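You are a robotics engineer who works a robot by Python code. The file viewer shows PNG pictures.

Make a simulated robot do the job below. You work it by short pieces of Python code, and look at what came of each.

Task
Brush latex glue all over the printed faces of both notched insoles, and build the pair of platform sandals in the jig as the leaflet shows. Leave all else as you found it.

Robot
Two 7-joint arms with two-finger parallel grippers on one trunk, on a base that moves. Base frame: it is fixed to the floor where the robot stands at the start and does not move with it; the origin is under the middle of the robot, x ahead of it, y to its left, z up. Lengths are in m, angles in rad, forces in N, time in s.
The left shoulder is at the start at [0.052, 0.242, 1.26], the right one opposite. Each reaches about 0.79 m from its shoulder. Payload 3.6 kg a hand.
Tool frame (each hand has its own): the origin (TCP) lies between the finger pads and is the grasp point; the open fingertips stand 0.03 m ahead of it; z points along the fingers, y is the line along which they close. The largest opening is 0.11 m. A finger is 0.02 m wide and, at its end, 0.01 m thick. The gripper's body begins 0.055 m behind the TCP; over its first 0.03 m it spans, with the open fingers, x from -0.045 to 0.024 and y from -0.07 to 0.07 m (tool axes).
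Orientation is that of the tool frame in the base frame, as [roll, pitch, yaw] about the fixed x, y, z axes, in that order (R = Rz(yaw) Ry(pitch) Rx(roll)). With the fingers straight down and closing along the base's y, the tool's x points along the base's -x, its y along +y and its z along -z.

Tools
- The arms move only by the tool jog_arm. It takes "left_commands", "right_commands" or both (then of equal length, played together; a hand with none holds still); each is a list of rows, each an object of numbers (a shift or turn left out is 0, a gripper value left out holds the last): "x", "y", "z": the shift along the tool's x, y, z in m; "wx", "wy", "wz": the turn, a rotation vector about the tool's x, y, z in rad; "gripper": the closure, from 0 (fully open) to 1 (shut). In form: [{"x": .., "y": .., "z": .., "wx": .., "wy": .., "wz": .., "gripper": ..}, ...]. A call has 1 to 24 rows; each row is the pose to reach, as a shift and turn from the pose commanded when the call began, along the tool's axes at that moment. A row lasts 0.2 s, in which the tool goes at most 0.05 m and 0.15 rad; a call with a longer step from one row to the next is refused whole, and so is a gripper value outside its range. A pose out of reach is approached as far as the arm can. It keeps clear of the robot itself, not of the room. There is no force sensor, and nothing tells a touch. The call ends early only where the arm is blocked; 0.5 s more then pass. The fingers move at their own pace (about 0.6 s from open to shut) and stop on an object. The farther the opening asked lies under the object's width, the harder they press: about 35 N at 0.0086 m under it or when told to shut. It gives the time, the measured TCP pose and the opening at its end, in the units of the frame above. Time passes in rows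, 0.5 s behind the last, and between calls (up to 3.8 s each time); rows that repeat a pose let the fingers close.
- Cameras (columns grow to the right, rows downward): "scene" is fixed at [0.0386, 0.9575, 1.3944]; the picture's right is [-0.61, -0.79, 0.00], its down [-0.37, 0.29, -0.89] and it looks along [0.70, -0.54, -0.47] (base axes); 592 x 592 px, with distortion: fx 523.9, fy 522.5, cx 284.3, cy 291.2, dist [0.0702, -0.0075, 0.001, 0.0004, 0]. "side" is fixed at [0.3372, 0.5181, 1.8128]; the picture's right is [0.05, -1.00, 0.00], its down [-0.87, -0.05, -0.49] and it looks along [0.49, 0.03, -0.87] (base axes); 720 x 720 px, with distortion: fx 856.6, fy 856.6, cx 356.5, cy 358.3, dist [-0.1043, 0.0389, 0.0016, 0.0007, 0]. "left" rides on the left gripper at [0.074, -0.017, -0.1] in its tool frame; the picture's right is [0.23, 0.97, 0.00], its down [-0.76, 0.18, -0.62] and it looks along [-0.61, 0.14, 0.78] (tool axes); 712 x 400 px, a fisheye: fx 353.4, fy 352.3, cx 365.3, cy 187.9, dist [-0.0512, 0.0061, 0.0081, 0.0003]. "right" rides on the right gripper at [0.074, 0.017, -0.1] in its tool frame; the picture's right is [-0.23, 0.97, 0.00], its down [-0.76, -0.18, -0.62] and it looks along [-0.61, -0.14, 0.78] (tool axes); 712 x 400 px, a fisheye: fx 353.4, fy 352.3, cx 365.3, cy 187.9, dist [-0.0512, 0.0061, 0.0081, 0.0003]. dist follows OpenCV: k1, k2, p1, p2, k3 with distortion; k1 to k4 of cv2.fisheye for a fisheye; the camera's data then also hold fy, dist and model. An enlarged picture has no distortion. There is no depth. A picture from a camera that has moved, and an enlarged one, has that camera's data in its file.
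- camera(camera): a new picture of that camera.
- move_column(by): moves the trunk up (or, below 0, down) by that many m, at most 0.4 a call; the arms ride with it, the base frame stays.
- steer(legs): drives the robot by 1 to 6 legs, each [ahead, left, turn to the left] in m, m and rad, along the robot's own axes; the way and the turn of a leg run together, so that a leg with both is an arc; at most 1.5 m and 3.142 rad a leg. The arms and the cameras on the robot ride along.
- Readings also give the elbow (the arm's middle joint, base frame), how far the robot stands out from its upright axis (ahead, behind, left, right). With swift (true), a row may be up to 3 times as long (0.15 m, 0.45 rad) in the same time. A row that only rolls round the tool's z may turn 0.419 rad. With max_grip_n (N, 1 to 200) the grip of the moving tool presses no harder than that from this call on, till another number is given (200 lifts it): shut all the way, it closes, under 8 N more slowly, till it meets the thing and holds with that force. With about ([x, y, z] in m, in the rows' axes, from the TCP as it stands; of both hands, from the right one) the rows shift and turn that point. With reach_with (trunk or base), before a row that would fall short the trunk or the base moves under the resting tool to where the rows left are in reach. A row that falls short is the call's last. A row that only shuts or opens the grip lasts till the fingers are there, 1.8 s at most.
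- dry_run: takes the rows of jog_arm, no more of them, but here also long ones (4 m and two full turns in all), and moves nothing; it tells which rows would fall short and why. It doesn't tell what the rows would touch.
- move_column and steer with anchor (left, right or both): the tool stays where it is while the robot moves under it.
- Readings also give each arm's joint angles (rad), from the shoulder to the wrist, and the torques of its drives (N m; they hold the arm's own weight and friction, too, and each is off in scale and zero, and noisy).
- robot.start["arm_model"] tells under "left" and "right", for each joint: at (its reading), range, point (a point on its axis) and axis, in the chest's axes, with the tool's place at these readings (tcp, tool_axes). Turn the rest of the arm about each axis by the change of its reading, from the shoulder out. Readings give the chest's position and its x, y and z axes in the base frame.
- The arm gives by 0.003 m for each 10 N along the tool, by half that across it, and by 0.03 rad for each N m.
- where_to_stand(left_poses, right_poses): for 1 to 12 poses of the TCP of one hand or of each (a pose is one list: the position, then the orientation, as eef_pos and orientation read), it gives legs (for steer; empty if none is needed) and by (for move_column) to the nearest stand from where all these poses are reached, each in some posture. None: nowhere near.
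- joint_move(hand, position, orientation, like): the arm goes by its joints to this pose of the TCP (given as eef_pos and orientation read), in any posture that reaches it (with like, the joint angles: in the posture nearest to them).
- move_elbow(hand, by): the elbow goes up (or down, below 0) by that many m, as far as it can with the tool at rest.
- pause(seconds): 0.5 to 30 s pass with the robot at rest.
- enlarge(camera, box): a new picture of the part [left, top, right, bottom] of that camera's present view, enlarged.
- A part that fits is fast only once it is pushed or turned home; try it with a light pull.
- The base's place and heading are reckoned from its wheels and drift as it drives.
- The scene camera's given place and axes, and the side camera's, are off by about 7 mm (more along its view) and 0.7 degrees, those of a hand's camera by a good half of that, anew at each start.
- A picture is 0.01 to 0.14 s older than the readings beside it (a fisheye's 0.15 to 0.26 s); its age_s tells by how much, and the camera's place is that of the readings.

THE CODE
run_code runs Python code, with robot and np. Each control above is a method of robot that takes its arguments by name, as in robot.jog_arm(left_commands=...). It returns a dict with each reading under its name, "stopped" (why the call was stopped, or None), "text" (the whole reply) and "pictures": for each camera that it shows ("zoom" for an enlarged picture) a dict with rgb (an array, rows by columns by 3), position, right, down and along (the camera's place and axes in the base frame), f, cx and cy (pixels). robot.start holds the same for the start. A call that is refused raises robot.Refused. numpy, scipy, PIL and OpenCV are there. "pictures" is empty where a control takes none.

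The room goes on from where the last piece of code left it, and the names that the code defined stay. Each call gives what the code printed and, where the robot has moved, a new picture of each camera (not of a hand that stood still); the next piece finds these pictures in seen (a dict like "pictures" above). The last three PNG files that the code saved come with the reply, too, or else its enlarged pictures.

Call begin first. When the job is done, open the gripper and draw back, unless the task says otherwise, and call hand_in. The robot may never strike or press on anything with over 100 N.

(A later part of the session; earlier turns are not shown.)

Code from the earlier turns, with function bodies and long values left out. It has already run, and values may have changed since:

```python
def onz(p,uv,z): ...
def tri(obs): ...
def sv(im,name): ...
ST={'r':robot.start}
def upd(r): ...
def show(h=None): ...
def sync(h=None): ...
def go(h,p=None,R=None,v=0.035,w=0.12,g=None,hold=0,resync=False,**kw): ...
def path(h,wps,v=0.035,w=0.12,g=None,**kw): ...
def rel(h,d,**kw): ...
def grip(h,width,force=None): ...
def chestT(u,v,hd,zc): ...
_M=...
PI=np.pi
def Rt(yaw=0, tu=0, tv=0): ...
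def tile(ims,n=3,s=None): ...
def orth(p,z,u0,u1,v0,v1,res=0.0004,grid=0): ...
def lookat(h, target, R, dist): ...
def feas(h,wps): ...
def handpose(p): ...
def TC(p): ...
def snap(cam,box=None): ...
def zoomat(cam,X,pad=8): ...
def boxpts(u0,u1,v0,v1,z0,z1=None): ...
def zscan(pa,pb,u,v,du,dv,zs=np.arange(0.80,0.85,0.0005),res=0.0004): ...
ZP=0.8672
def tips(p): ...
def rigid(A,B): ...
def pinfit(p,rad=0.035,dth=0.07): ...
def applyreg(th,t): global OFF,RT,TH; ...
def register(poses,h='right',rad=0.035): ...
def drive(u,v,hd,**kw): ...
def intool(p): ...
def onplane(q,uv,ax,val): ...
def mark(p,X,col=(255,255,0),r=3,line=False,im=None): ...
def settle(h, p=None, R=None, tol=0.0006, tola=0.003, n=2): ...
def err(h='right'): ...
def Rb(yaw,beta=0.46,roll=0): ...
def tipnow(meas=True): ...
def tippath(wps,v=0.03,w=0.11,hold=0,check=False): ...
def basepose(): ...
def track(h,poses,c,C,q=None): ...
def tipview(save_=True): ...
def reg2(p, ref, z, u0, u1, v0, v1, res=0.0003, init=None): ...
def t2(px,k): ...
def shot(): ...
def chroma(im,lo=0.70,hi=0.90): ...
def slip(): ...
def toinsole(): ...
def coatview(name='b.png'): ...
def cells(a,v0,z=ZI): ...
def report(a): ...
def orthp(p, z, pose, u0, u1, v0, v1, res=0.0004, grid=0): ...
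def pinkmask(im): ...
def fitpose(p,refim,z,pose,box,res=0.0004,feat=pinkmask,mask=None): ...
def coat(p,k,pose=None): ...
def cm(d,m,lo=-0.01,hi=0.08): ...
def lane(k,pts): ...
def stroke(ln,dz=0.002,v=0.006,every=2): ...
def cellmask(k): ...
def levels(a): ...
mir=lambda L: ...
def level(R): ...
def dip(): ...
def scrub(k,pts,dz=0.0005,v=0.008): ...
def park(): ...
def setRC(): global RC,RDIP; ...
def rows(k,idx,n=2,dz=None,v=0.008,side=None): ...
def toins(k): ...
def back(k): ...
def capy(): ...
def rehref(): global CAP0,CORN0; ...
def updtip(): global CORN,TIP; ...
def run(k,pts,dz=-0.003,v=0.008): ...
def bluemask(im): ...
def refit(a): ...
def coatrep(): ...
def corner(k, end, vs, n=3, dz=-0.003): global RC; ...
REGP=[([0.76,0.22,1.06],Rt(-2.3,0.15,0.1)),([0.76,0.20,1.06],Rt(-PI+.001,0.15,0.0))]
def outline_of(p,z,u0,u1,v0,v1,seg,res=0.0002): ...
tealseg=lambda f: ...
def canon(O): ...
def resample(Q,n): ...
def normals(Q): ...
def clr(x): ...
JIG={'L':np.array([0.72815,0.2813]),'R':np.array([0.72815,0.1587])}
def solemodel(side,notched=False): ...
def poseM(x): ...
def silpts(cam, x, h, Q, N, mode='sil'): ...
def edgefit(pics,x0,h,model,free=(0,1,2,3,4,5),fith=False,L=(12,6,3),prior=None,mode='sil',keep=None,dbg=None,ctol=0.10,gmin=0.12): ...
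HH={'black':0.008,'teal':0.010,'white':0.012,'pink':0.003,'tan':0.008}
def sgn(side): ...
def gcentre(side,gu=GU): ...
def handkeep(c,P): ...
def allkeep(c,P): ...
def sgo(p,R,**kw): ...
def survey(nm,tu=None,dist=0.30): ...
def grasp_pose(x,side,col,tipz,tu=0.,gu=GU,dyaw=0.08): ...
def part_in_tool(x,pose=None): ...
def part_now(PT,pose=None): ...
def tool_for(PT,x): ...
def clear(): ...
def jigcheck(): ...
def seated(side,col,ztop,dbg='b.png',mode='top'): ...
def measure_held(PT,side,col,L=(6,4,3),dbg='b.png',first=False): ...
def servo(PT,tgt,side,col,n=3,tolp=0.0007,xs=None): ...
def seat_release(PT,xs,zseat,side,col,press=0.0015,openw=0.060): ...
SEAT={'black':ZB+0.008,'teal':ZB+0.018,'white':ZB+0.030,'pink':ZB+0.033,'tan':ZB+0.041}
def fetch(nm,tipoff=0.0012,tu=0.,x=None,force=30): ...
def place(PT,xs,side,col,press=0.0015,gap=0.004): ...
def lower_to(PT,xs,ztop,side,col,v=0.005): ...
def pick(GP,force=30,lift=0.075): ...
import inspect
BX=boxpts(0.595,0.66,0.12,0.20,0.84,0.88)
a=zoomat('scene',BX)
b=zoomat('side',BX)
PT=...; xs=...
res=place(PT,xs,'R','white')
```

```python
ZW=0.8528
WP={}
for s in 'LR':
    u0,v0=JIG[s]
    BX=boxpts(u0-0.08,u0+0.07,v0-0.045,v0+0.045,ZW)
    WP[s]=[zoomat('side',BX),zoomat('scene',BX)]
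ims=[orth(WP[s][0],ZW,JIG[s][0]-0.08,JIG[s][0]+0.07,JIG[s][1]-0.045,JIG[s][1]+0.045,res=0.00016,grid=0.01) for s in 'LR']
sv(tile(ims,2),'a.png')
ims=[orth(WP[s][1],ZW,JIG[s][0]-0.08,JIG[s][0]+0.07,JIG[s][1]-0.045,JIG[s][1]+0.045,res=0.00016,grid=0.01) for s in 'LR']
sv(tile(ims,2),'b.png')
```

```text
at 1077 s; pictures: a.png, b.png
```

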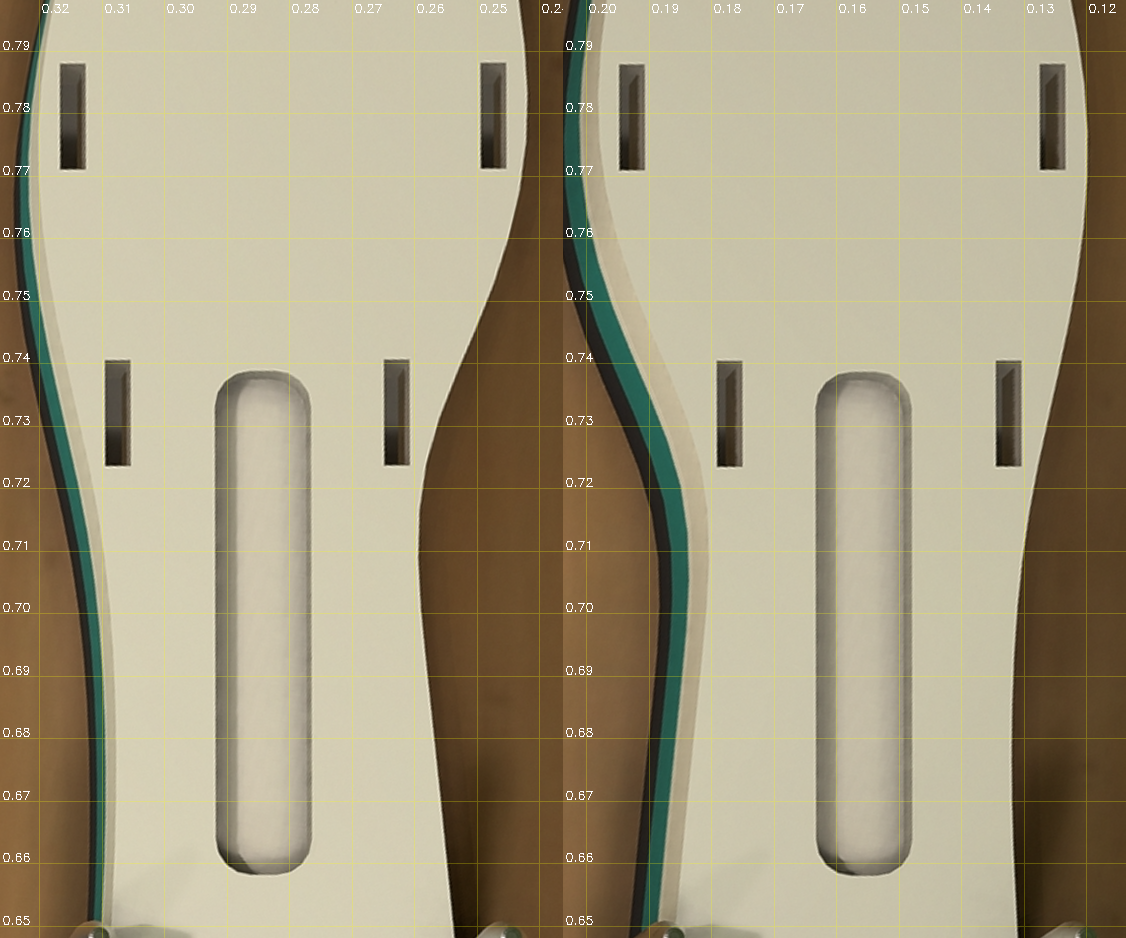

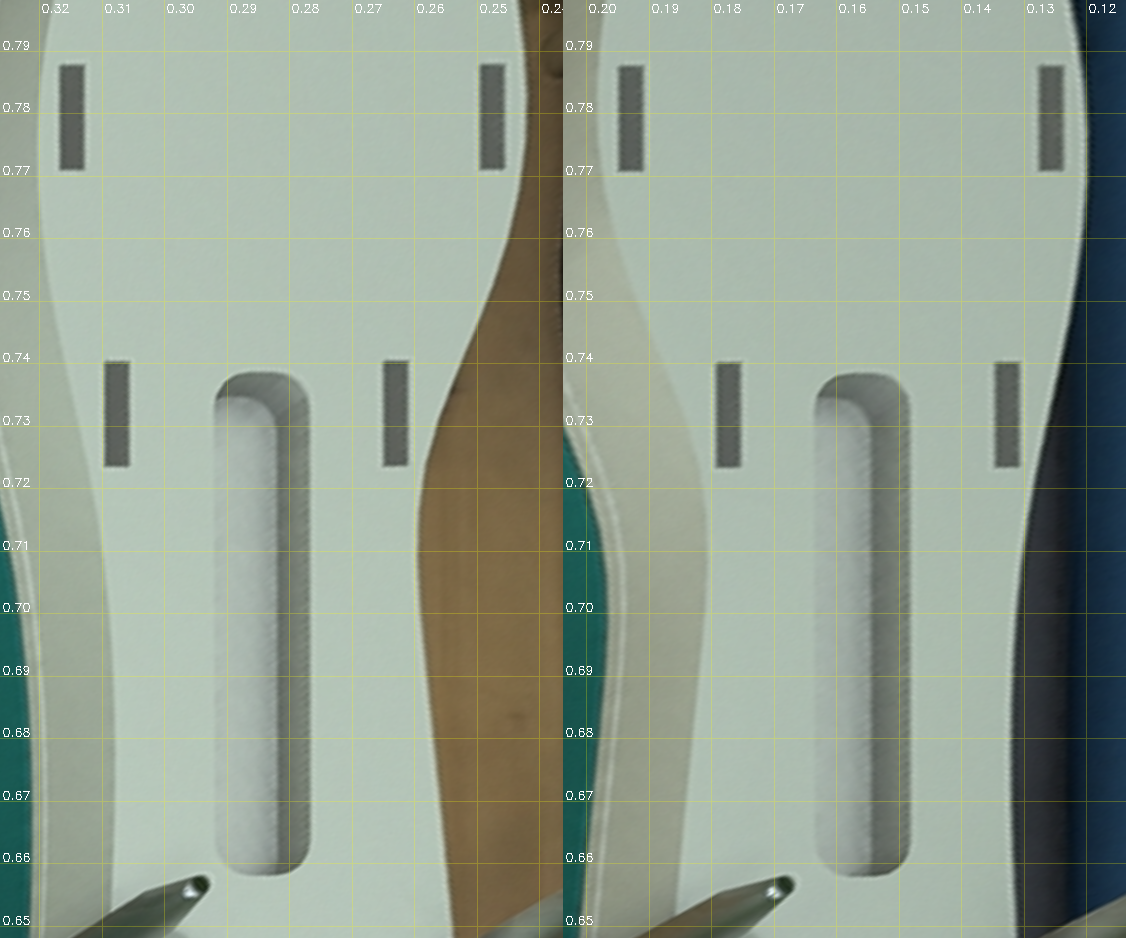

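```python
GROOVE={'L':np.array([0.6985,0.2842]),'R':np.array([0.6983,0.1556])}
SLOT={('L','front'):np.array([0.7795,0.2811]),('L','rear'):np.array([0.7321,0.2853]),('R','front'):np.array([0.7793,0.1592]),('R','rear'):np.array([0.7319,0.1549])}
SPAN={'front':0.0674,'rear':0.0446}
BX=boxpts(0.57,0.83,0.43,0.69,0.805,0.87)
GT=[zoomat('side',BX),zoomat('scene',BX)]
sv(tile([g['rgb'] for g in GT],2),'a.png')
p=snap('left',None) if False else None
r=robot.camera(camera='left'); sv(r['pictures']['left']['rgb'],'b.png')
print(TC(GT[0])['position'],TC(GT[1])['position'])
BX=boxpts(0.59,0.71,0.45,0.57,0.805,0.87)
G2=[zoomat('side',BX),zoomat('scene',BX)]
sv(tile([g['rgb'] for g in G2],2),'c.png')
```

```text
[0.44   0.4513 1.8002] [0.2409 0.9439 1.389 ]
at 1077 s; pictures: a.png, b.png, c.png
```

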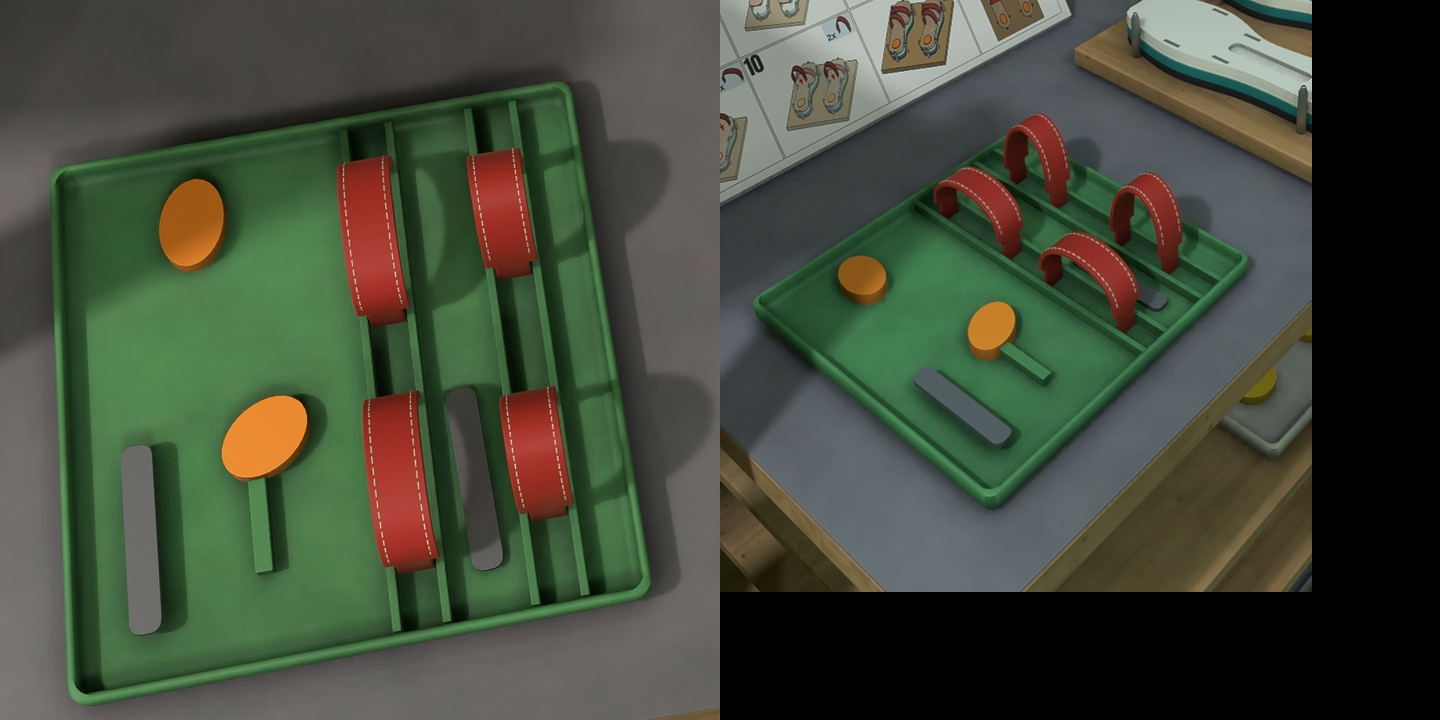

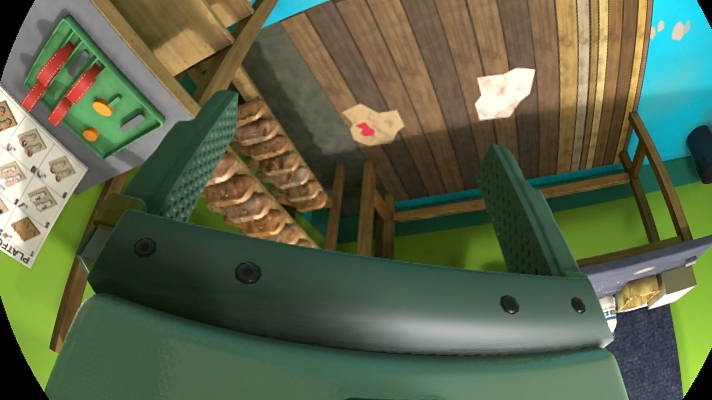

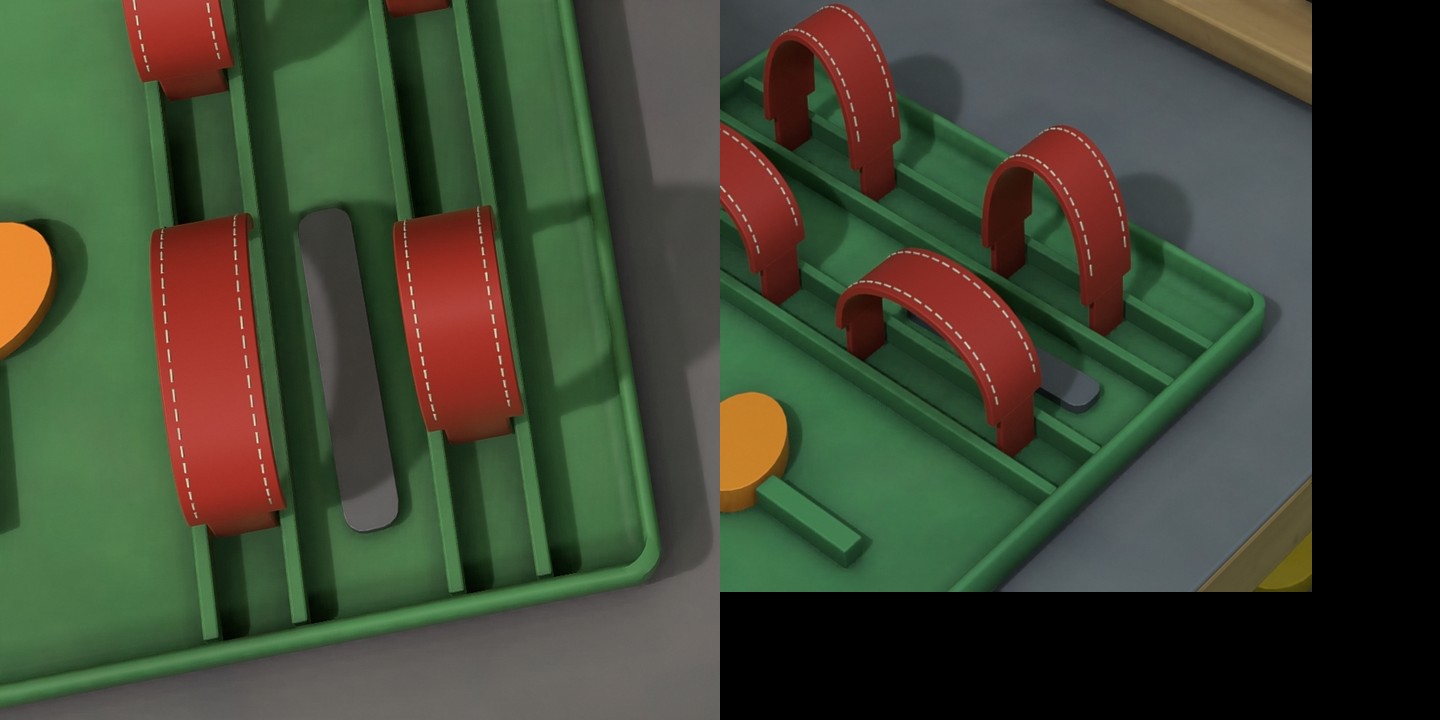

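```python
pl=r['pictures']['left']
try:
    pl['cam']='left'; pl['model']=pl.get('model','fisheye')
    p=snap('left')
except Exception as e: print(e)
sv(orth(p,0.0,-0.9,0.8,0.0,1.8,res=0.002,grid=0.2),'a.png')
```

```text
at 1077 s; pictures: a.png
```

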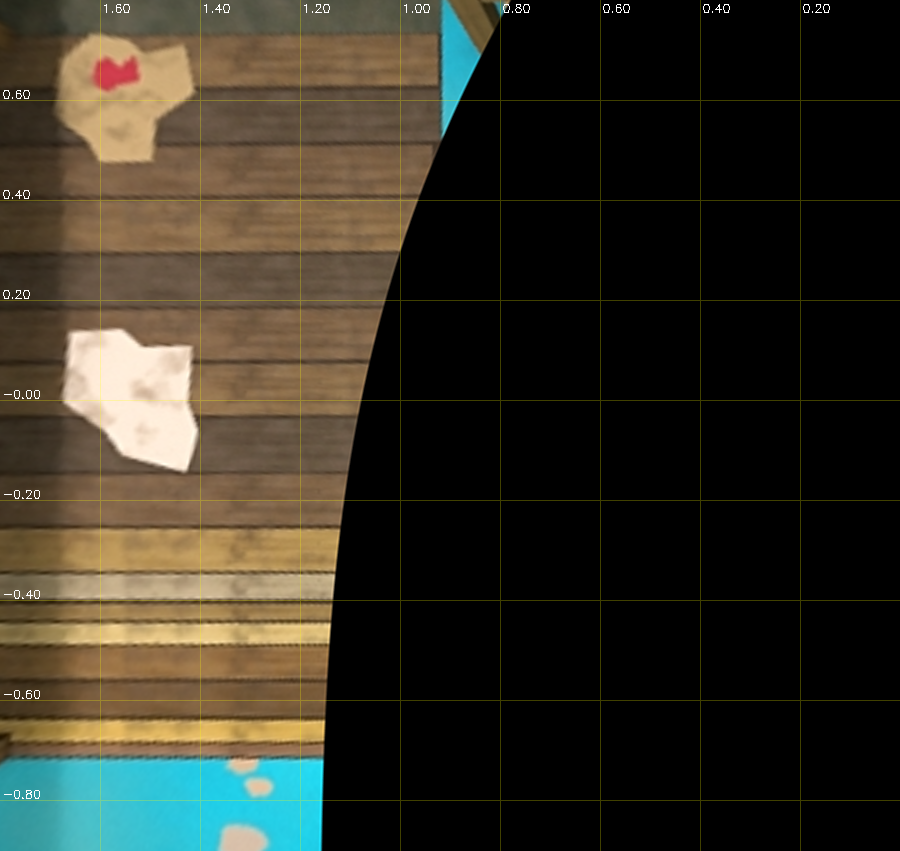

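```python
T1=[([0.645,0.647,0.84],Rt(-PI/2)),([0.645,0.505,0.84],Rt(-PI/2)),([0.698,0.284,0.885],Rt(-PI/2)),([0.698,0.155,0.885],Rt(-PI/2)),([0.78,0.62,0.84],Rt(PI)),([0.648,0.155,0.89],Rt(PI)),([0.76,0.54,0.86],Rt(PI)),([0.78,0.155,0.9],Rt(-PI/2)),([0.76,0.22,1.06],REGP[0][1]),([0.76,0.2,1.06],REGP[1][1])]
for b in [(0.16,0.38,0.85,1.187),(0.17,0.40,0.656,1.187),(0.17,0.38,0.656,1.25)]:
    c,C=chestT(*b); print(b,c.round(3))
    for t_,o in zip(T1,track('right',T1,c,C)): print('  ',t_[0],o)
print(ST['r']['right_joint angles'],_M['right']['rg'].round(2).tolist())
```

```text
(0.16, 0.38, 0.85, 1.187) [0.195 0.42  1.187]
   [0.645, 0.647, 0.84] (np.float64(0.0), [1.58, 0.58, -1.86, 1.51, -2.08, 1.42, -0.17], [0.68, 0.38, 1.14])
   [0.645, 0.505, 0.84] (np.float64(0.0), [1.6, 1.02, -1.95, 1.99, -2.23, 1.38, -0.07], [0.7, 0.25, 1.15])
   [0.698, 0.284, 0.885] (np.float64(0.0), [1.72, 1.81, -1.97, 2.19, -2.24, 1.48, -0.73], [0.59, 0.03, 1.17])
   [0.698, 0.155, 0.885] (np.float64(0.0), [1.65, 2.16, -1.92, 2.1, -2.16, 1.42, -1.15], [0.5, -0.02, 1.19])
   [0.78, 0.62, 0.84] (np.float64(0.0), [1.61, 0.61, -1.94, 1.09, -1.82, 1.35, 0.93], [0.68, 0.37, 1.15])
   [0.648, 0.155, 0.89] (np.float64(0.0), [1.68, 2.31, -1.96, 2.28, -2.26, 1.47, 0.44], [0.45, -0.03, 1.18])
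   [0.76, 0.54, 0.86] (np.float64(0.0), [1.75, 0.9, -2.06, 1.52, -1.89, 1.31, 1.09], [0.7, 0.29, 1.18])
   [0.78, 0.155, 0.9] (np.float64(0.0), [1.91, 2.01, -1.98, 1.8, -2.2, 1.64, -1.39], [0.54, 0.0, 1.15])
   [0.76, 0.22, 1.06] (np.float64(0.0), [2.0, 2.01, -1.53, 2.08, -2.32, 2.13, -0.67], [0.54, 0.0, 1.16])
   [0.76, 0.2, 1.06] (np.float64(0.0), [2.06, 2.02, -1.56, 2.07, -2.51, 2.3, 0.03], [0.54, 0.0, 1.15])
(0.17, 0.4, 0.656, 1.187) [0.212 0.432 1.187]
   [0.645, 0.647, 0.84] (np.float64(0.0), [1.57, 0.33, -1.85, 1.37, -2.06, 1.44, -0.26], [0.66, 0.38, 1.13])
   [0.645, 0.505, 0.84] (np.float64(0.0), [1.61, 0.77, -1.94, 1.88, -2.19, 1.39, -0.13], [0.69, 0.24, 1.15])
   [0.698, 0.284, 0.885] (np.float64(0.0), [1.81, 1.52, -2.06, 2.13, -2.21, 1.47, -0.7], [0.6, 0.03, 1.17])
   [0.698, 0.155, 0.885] (np.float64(0.0), [1.79, 1.91, -2.0, 2.08, -2.21, 1.51, -1.14], [0.5, -0.03, 1.17])
   [0.78, 0.62, 0.84] (np.float64(0.0001), [1.56, 0.32, -1.87, 0.87, -1.87, 1.43, 0.8], [0.66, 0.38, 1.13])
   [0.648, 0.155, 0.89] (np.float64(0.0001), [1.75, 2.03, -1.99, 2.26, -2.28, 1.53, 0.49], [0.46, -0.05, 1.17])
   [0.76, 0.54, 0.86] (np.float64(0.0), [1.68, 0.64, -1.96, 1.39, -1.91, 1.37, 1.01], [0.69, 0.28, 1.16])
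   [0.78, 0.155, 0.9] (np.float64(0.0), [2.07, 1.73, -2.17, 1.76, -2.15, 1.6, -1.33], [0.55, -0.01, 1.16])
   [0.76, 0.22, 1.06] (np.float64(0.0), [2.26, 1.75, -1.83, 2.03, -2.31, 2.09, -0.6], [0.55, -0.01, 1.16])
   [0.76, 0.2, 1.06] (np.float64(0.0), [2.3, 1.75, -1.85, 2.03, -2.46, 2.23, 0.12], [0.55, -0.01, 1.16])
(0.17, 0.38, 0.656, 1.25) [0.198 0.401 1.25 ]
   [0.645, 0.647, 0.84] (np.float64(0.0001), [1.39, 0.15, -1.89, 0.99, -1.99, 1.33, -0.4], [0.61, 0.39, 1.15])
   [0.645, 0.505, 0.84] (np.float64(0.0), [1.44, 0.61, -1.97, 1.62, -2.15, 1.25, -0.16], [0.66, 0.26, 1.18])
   [0.698, 0.284, 0.885] (np.float64(0.0), [1.62, 1.31, -2.11, 1.96, -2.17, 1.22, -0.53], [0.62, 0.05, 1.23])
   [0.698, 0.155, 0.885] (np.float64(0.0), [1.63, 1.68, -2.14, 1.95, -2.14, 1.19, -0.9], [0.54, -0.03, 1.23])
   [0.78, 0.62, 0.84] (np.float64(0.0157), [1.35, 0.03, -1.92, 0.28, -1.69, 1.35, 0.53], [0.57, 0.42, 1.14])
   [0.648, 0.155, 0.89] (np.float64(0.0001), [1.72, 1.8, -2.24, 2.14, -2.3, 1.26, 0.75], [0.51, -0.05, 1.23])
   [0.76, 0.54, 0.86] (np.float64(0.0), [1.52, 0.44, -2.04, 1.06, -1.75, 1.22, 0.92], [0.66, 0.31, 1.19])
   [0.78, 0.155, 0.9] (np.float64(0.0), [1.94, 1.51, -2.38, 1.64, -1.93, 1.21, -1.12], [0.58, 0.0, 1.24])
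   [0.76, 0.22, 1.06] (np.float64(0.0), [2.21, 1.68, -2.08, 2.01, -2.22, 1.76, -0.37], [0.55, -0.03, 1.23])
   [0.76, 0.2, 1.06] (np.float64(0.0), [2.24, 1.68, -2.1, 2.01, -2.34, 1.88, 0.39], [0.55, -0.03, 1.23])
[1.796, 1.663, -1.714, 2.29, -2.201, 1.836, 0.702] [[-1.15, 2.97], [-0.4, 2.57], [-2.57, 2.57], [0.03, 2.51], [-2.86, 2.86], [-2.86, 2.86], [-3.0, 3.0]]
at 1077 s; pictures: none, as the robot has not moved
```

```python
sync('right'); sgo([0.76,-0.1,1.06],Rt(PI,0.1,0))
r=drive(0.17,0.38,0.75); print(r['stopped']); show()
print(feas('right',REGP))
register(REGP); print(basepose())
```

```text
None
left p [0.0736 0.9438 1.07  ] yaw/tilt/side [1.0566 0.293  0.0044] w 0.1099 elbow [-0.138  0.724  1.396] q [ 0.56  2.45 -0.7   2.33  2.2  -0.85  0.74] tau [ 2.5   8.09  3.95 -3.26  0.1   0.24  0.06]
right p [0.6975 0.2881 1.0611] yaw/tilt/side [-3.0541 -0.1     0.0016] w 0.0601 elbow [0.59  0.022 1.177] q [ 1.87  1.7  -1.42  2.29 -2.27  2.21  0.46] tau [ 4.36 -0.64  5.42 -0.43 -0.19  0.11 -0.02]
t 1081.4 base [0.1651 0.3841] 0.7466520700151316 out [0.385, 0.315, 0.544, 0.62] chest [0.2088 0.4247 1.1809] pitch 0.15451409364149493 trunk [-0.293, 0.47]
True
pins 10 dth 0.0007 shift at jig [-0.0027 -0.0006] rms 0.00038
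pins 9 dth 0.0025 shift at jig [-0.0014 -0.0001] rms 0.00041
(np.float64(0.16276860149403358), np.float64(0.3829821861058791), np.float64(0.7478787507327582))
at 1086 s; pictures: scene, right, left, side, 1481_zoom.png, 1484_zoom.png
```

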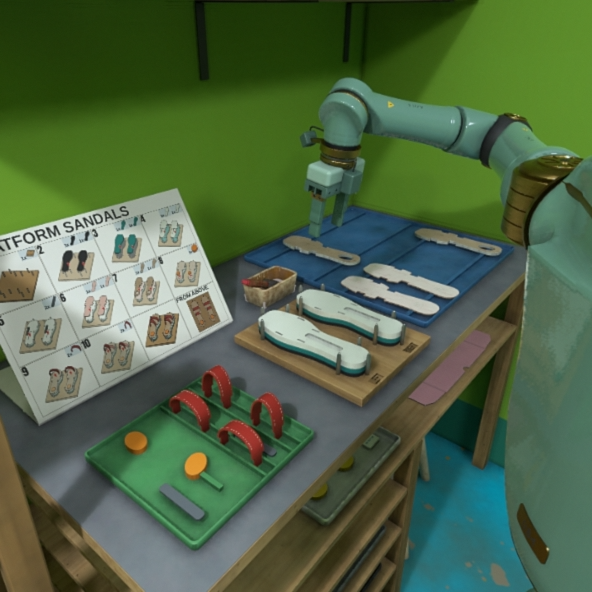

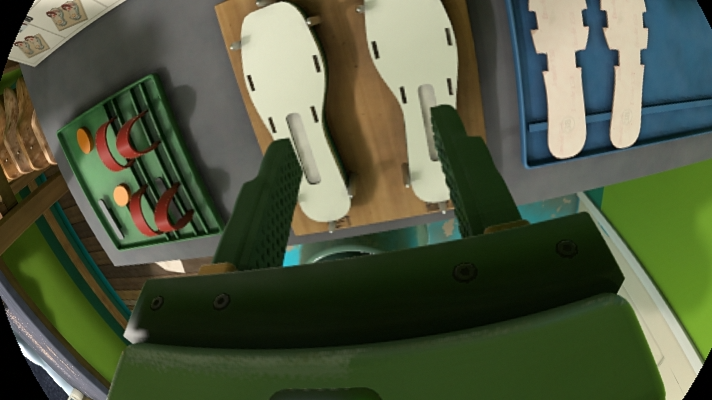

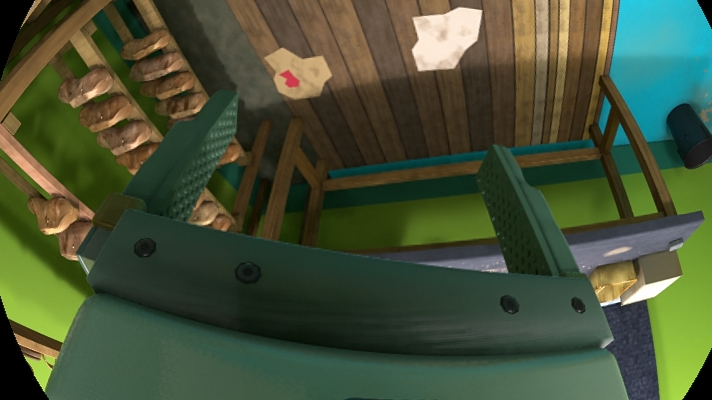

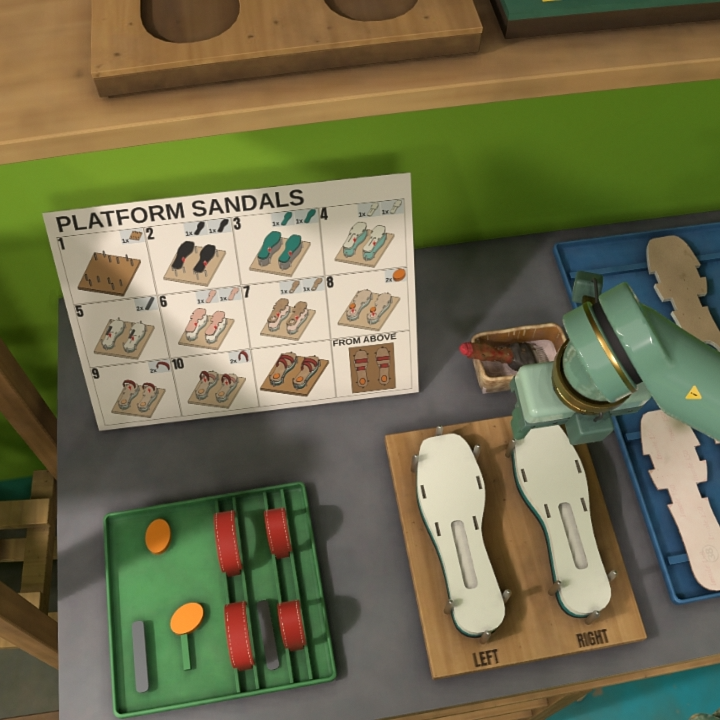

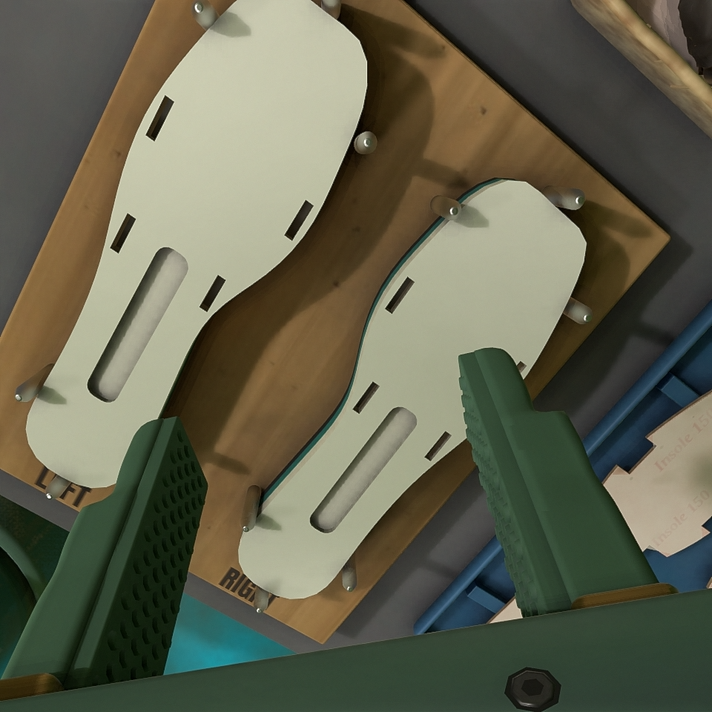

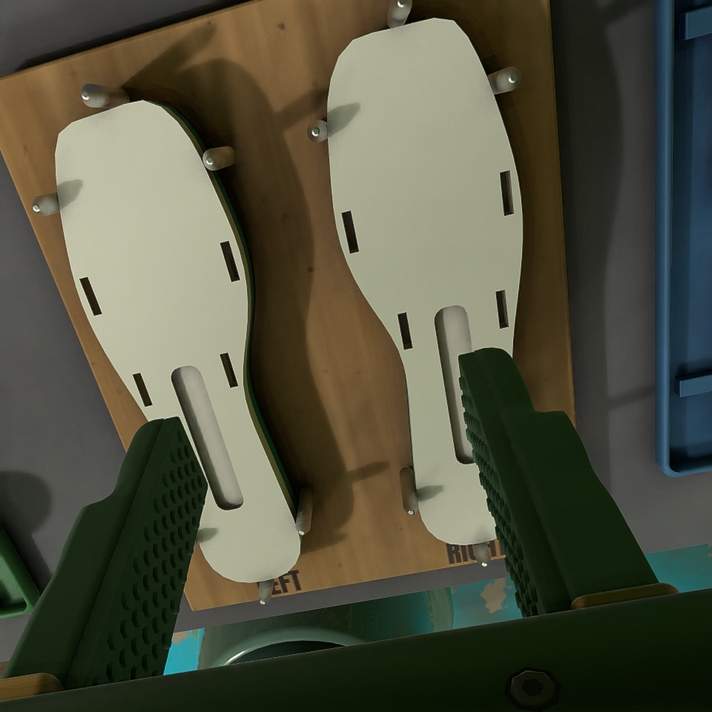

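```python
grip('right',0.11); sync('right')
SV={}
for nm,tg,R in [('B1',[0.645,0.507,0.81],Rt(PI,0.3,0)),('A1',[0.645,0.647,0.815],Rt(PI,0.3,0)),('A2',[0.645,0.647,0.815],Rt(-PI/2,0,0.25)),('B2',[0.645,0.507,0.81],Rt(-PI/2,0,0.5))]:
    pp=lookat('right',tg,R,0.26); print(nm,pp.round(3))
    sgo(pp,R); upd(robot.pause(seconds=0.5))
    SV[nm]=zoomat('right',boxpts(tg[0]-0.06,tg[0]+0.06,tg[1]-0.045,tg[1]+0.045,0.81))
sv(tile([SV[k]['rgb'] for k in ('A1','A2','B1','B2')],2),'a.png')
GT=[zoomat('side',boxpts(0.59,0.70,0.60,0.69,0.81)),zoomat('scene',boxpts(0.59,0.70,0.60,0.69,0.81))]
sv(tile([orth(p,0.817,0.59,0.70,0.61,0.685,res=0.0002,grid=0.01) for p in (SV['A1'],SV['A2'],GT[0],GT[1])],4),'b.png')
sv(tile([orth(p,0.812,0.58,0.70,0.47,0.545,res=0.0002,grid=0.01) for p in (SV['B1'],SV['B2'],G2[0],G2[1])],4),'c.png')
```

```text
B1 [0.642 0.49  0.947]
A1 [0.642 0.63  0.952]
A2 [0.662 0.651 0.952]
B2 [0.662 0.477 0.944]
at 1098 s; pictures: scene, right, side, a.png, b.png, c.png
```

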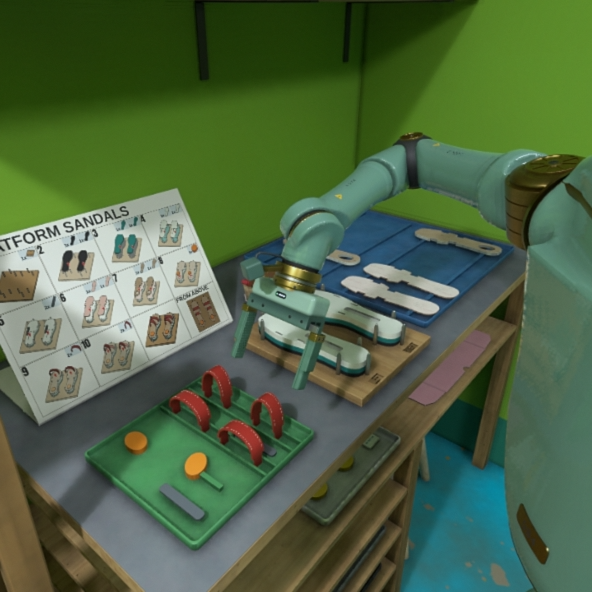

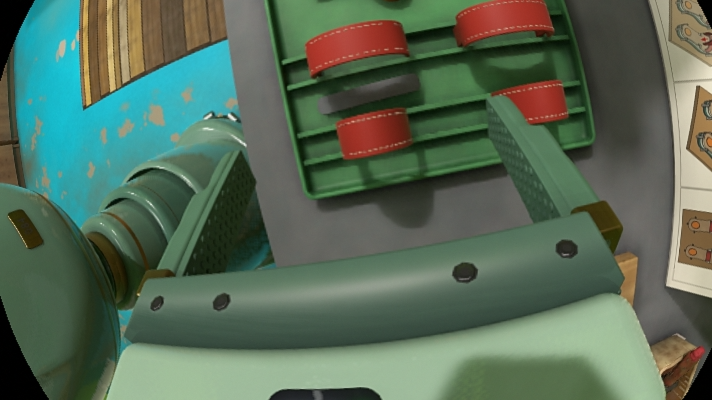

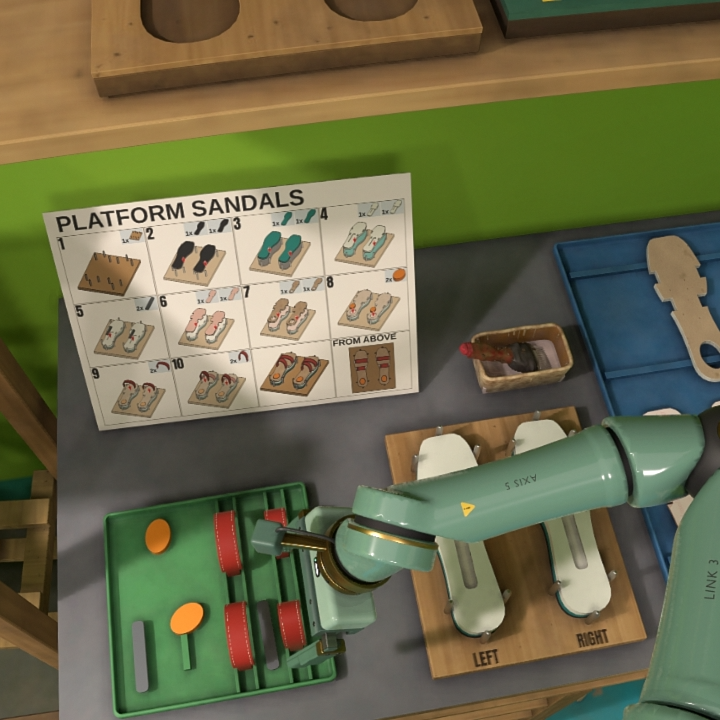

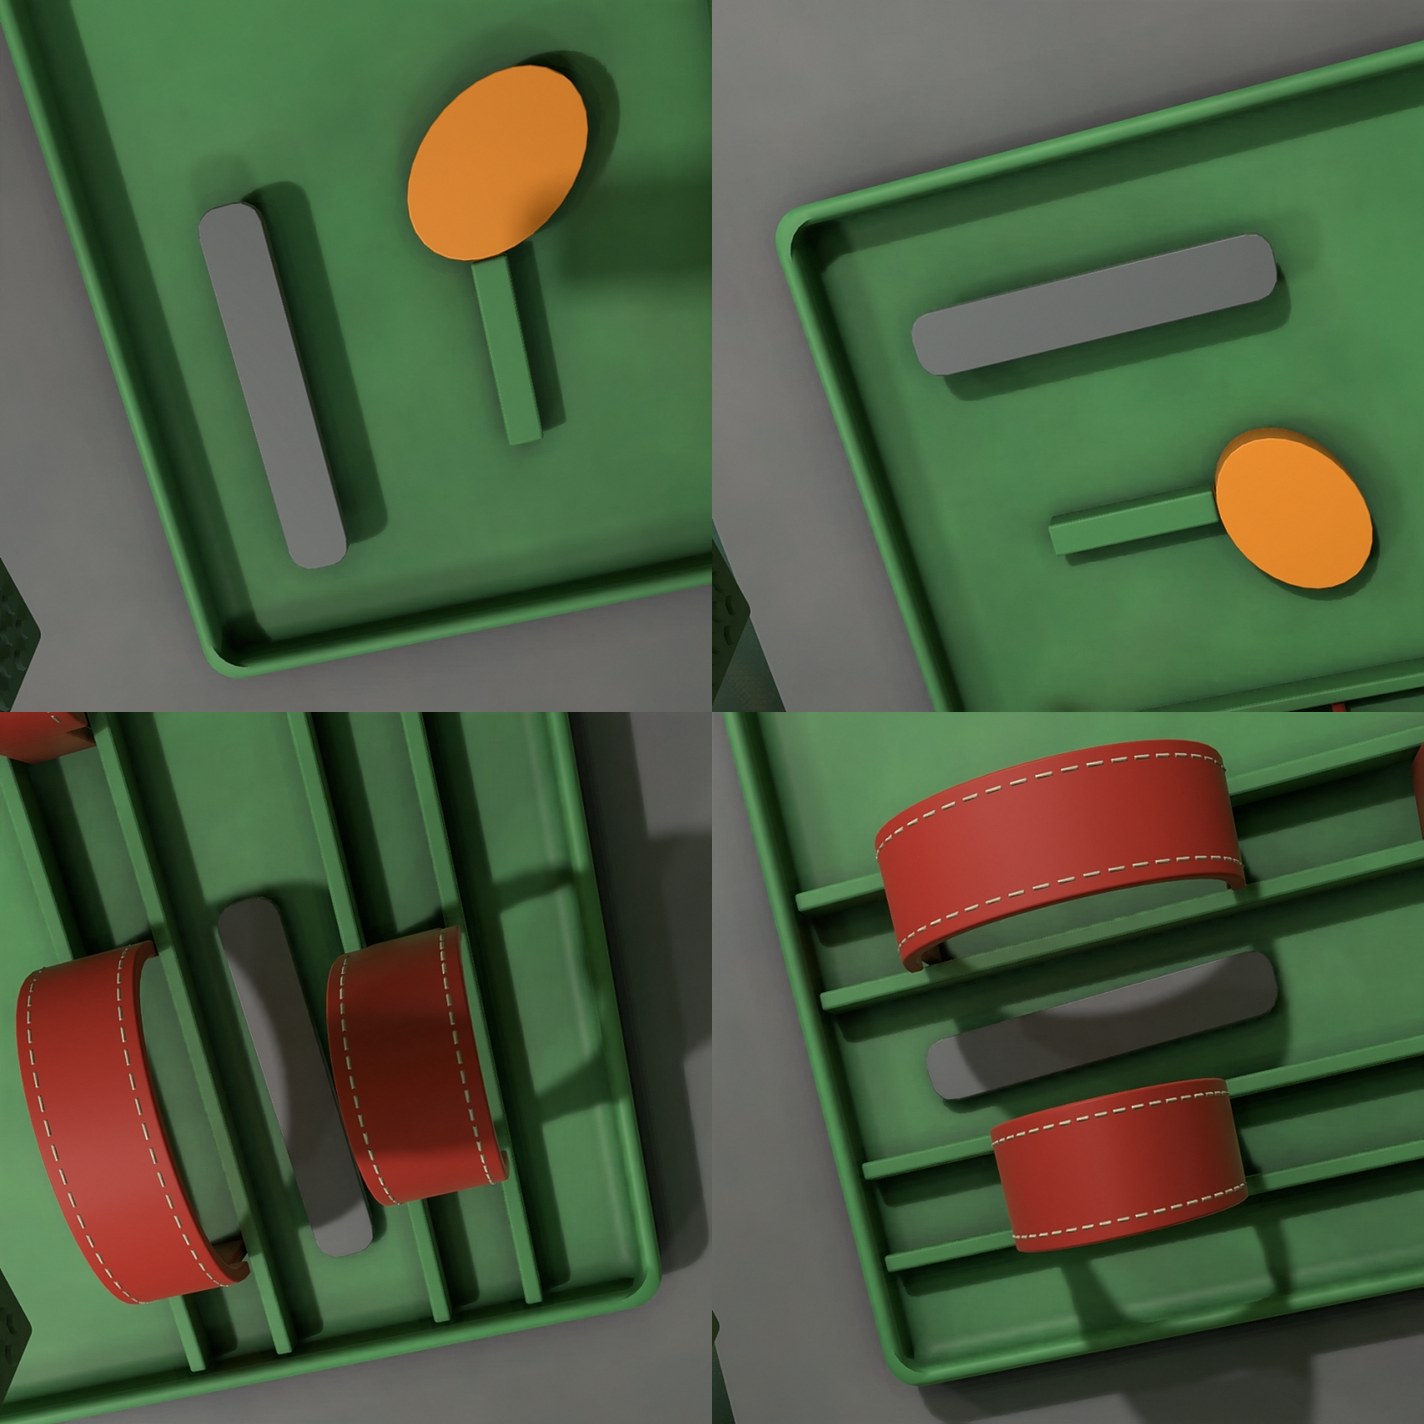

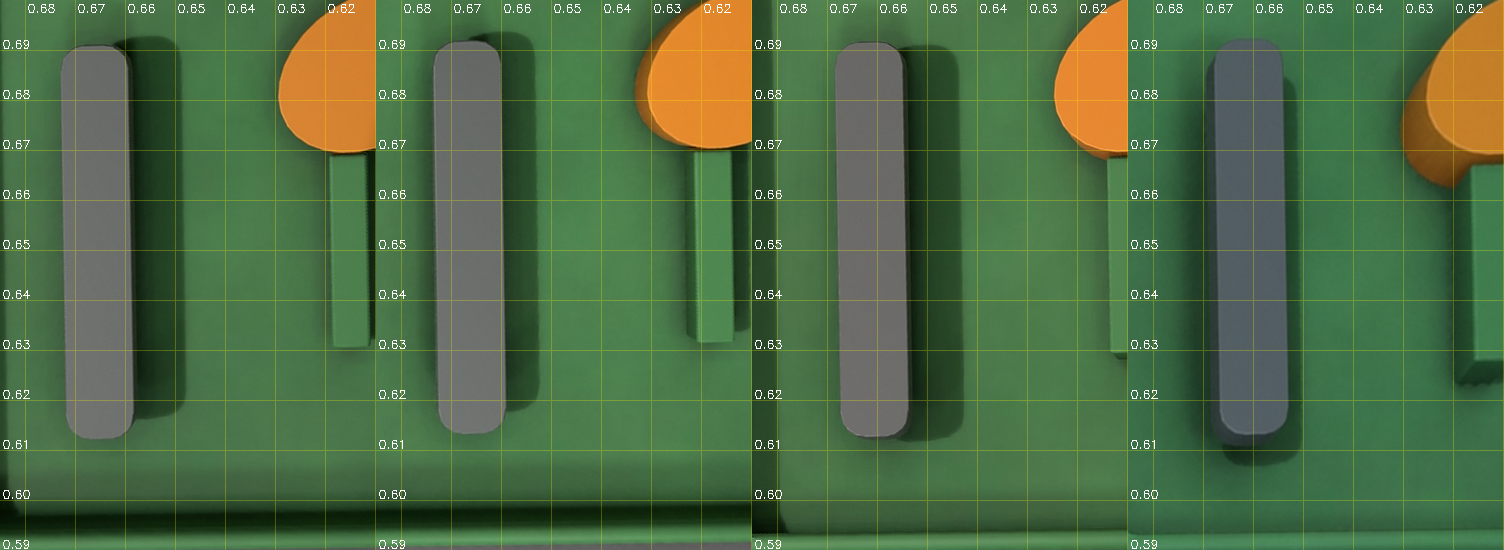

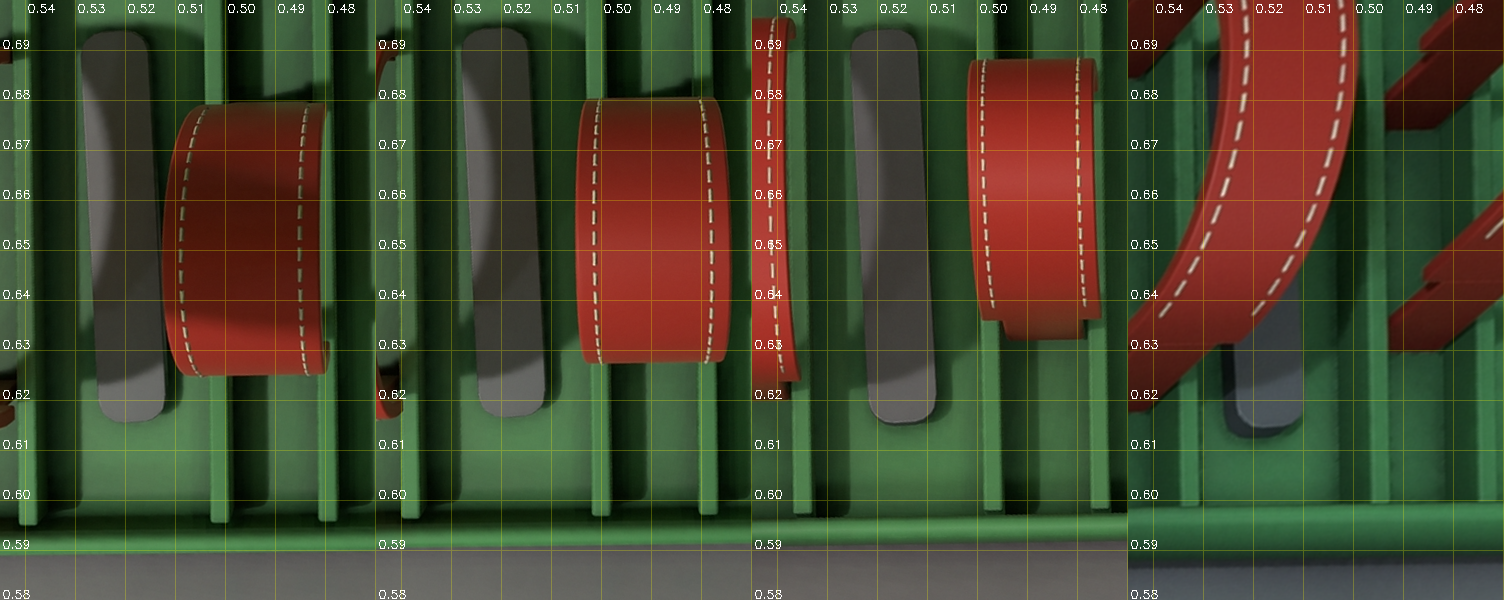

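```python
def rrect(L,W,r,n=160):
    P=[]
    for cx,cy,a0 in[(L/2-r,W/2-r,0),(-L/2+r,W/2-r,PI/2),(-L/2+r,-W/2+r,PI),(L/2-r,-W/2+r,1.5*PI)]:
        a=a0+np.linspace(0,PI/2,12); P.append(np.c_[cx+r*np.cos(a),cy+r*np.sin(a)])
    Q=resample(np.vstack(P),n); return Q,normals(Q)
for L_,W_,r_ in[(0.078,0.013,0.0045),(0.0785,0.0133,0.0045),(0.079,0.0135,0.0045),(0.078,0.013,0.005)]:
    M=rrect(L_,W_,r_)
    for nm,x0 in(('A1',[0.6518,0.6655,0.817,0,0,0.012]),('A2',[0.6525,0.6665,0.817,0,0,0.012]),('B1',[0.6553,0.5203,0.812,0,0,0.04]),('B2',[0.6555,0.5195,0.812,0,0,0.04])):
        x,info=edgefit([SV[nm]],x0,0.0035,M,free=(0,1,2,5),L=(8,4,3),ctol=0.16,gmin=0.08); print(L_,nm,x[[0,1,2,5]].round(4),info['n'],info['inl'],info['med'])
M=rrect(0.078,0.013,0.0045)
for nm,x0,pp in(('Afix',[0.652,0.661,0.817,0,0,0.012],GT),('Ahand',[0.652,0.666,0.817,0,0,0.012],[SV['A1'],SV['A2']]),('Bhand',[0.6553,0.52,0.812,0,0,0.04],[SV['B1'],SV['B2']])):
    x,info=edgefit(pp,x0,0.0035,M,free=(0,1,2,5),fith=nm=='Afix',L=(8,4,3),ctol=0.16,gmin=0.08,dbg='a.png' if nm=='Afix' else 'b.png'); print(nm,x.round(4),info)
```

```text
0.078 A1 [0.6515 0.6661 0.8166 0.0165] [160] 0.9 0.3
0.078 A2 [0.6528 0.6664 0.8189 0.0144] [160] 0.97 0.32
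0.078 B1 [0.6547 0.5209 0.8114 0.0513] [160] 0.84 0.37
0.078 B2 [0.6556 0.5198 0.8115 0.0515] [160] 0.97 0.36
0.0785 A1 [0.6495 0.6677 0.809  0.0168] [149] 0.97 0.05
0.0785 A2 [0.6525 0.6661 0.8161 0.0146] [160] 0.97 0.07
0.0785 B1 [0.6547 0.5209 0.8105 0.0524] [160] 0.62 0.53
0.0785 B2 [0.6554 0.5201 0.8089 0.0511] [160] 0.99 0.14
0.079 A1 [0.6488 0.6685 0.8053 0.0168] [149] 0.98 0.05
0.079 A2 [0.6522 0.6657 0.8135 0.0146] [160] 0.91 0.2
0.079 B1 [0.6545 0.5211 0.8087 0.0516] [160] 0.64 0.43
0.079 B2 [0.6552 0.5204 0.8066 0.0509] [160] 0.98 0.23
0.078 A1 [0.6519 0.6662 0.8161 0.0163] [160] 0.89 0.22
0.078 A2 [0.6529 0.6665 0.8195 0.0143] [160] 0.97 0.24
0.078 B1 [0.6548 0.5207 0.8122 0.0513] [160] 0.81 0.39
0.078 B2 [0.6557 0.5197 0.8124 0.0515] [160] 0.94 0.27
Afix [0.6519 0.6609 0.8188 0.     0.     0.0165 0.0016] {'n': [160, 160], 'inl': 0.96, 'med': 0.42, 'sd': array([0.09, 0.03, 0.08, 0.  , 0.  , 1.04, 0.1 ])}
Ahand [0.6519 0.6661 0.8164 0.     0.     0.0159 0.0035] {'n': [160, 160], 'inl': 0.86, 'med': 0.45, 'sd': array([0.08, 0.03, 0.16, 0.  , 0.  , 0.99, 0.  ])}
Bhand [0.6547 0.519  0.8194 0.     0.     0.0519 0.0035] {'n': [155, 150], 'inl': 0.63, 'med': 0.65, 'sd': array([0.1 , 0.05, 0.33, 0.  , 0.  , 1.16, 0.  ])}
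at 1098 s; pictures: a.png, b.png
```

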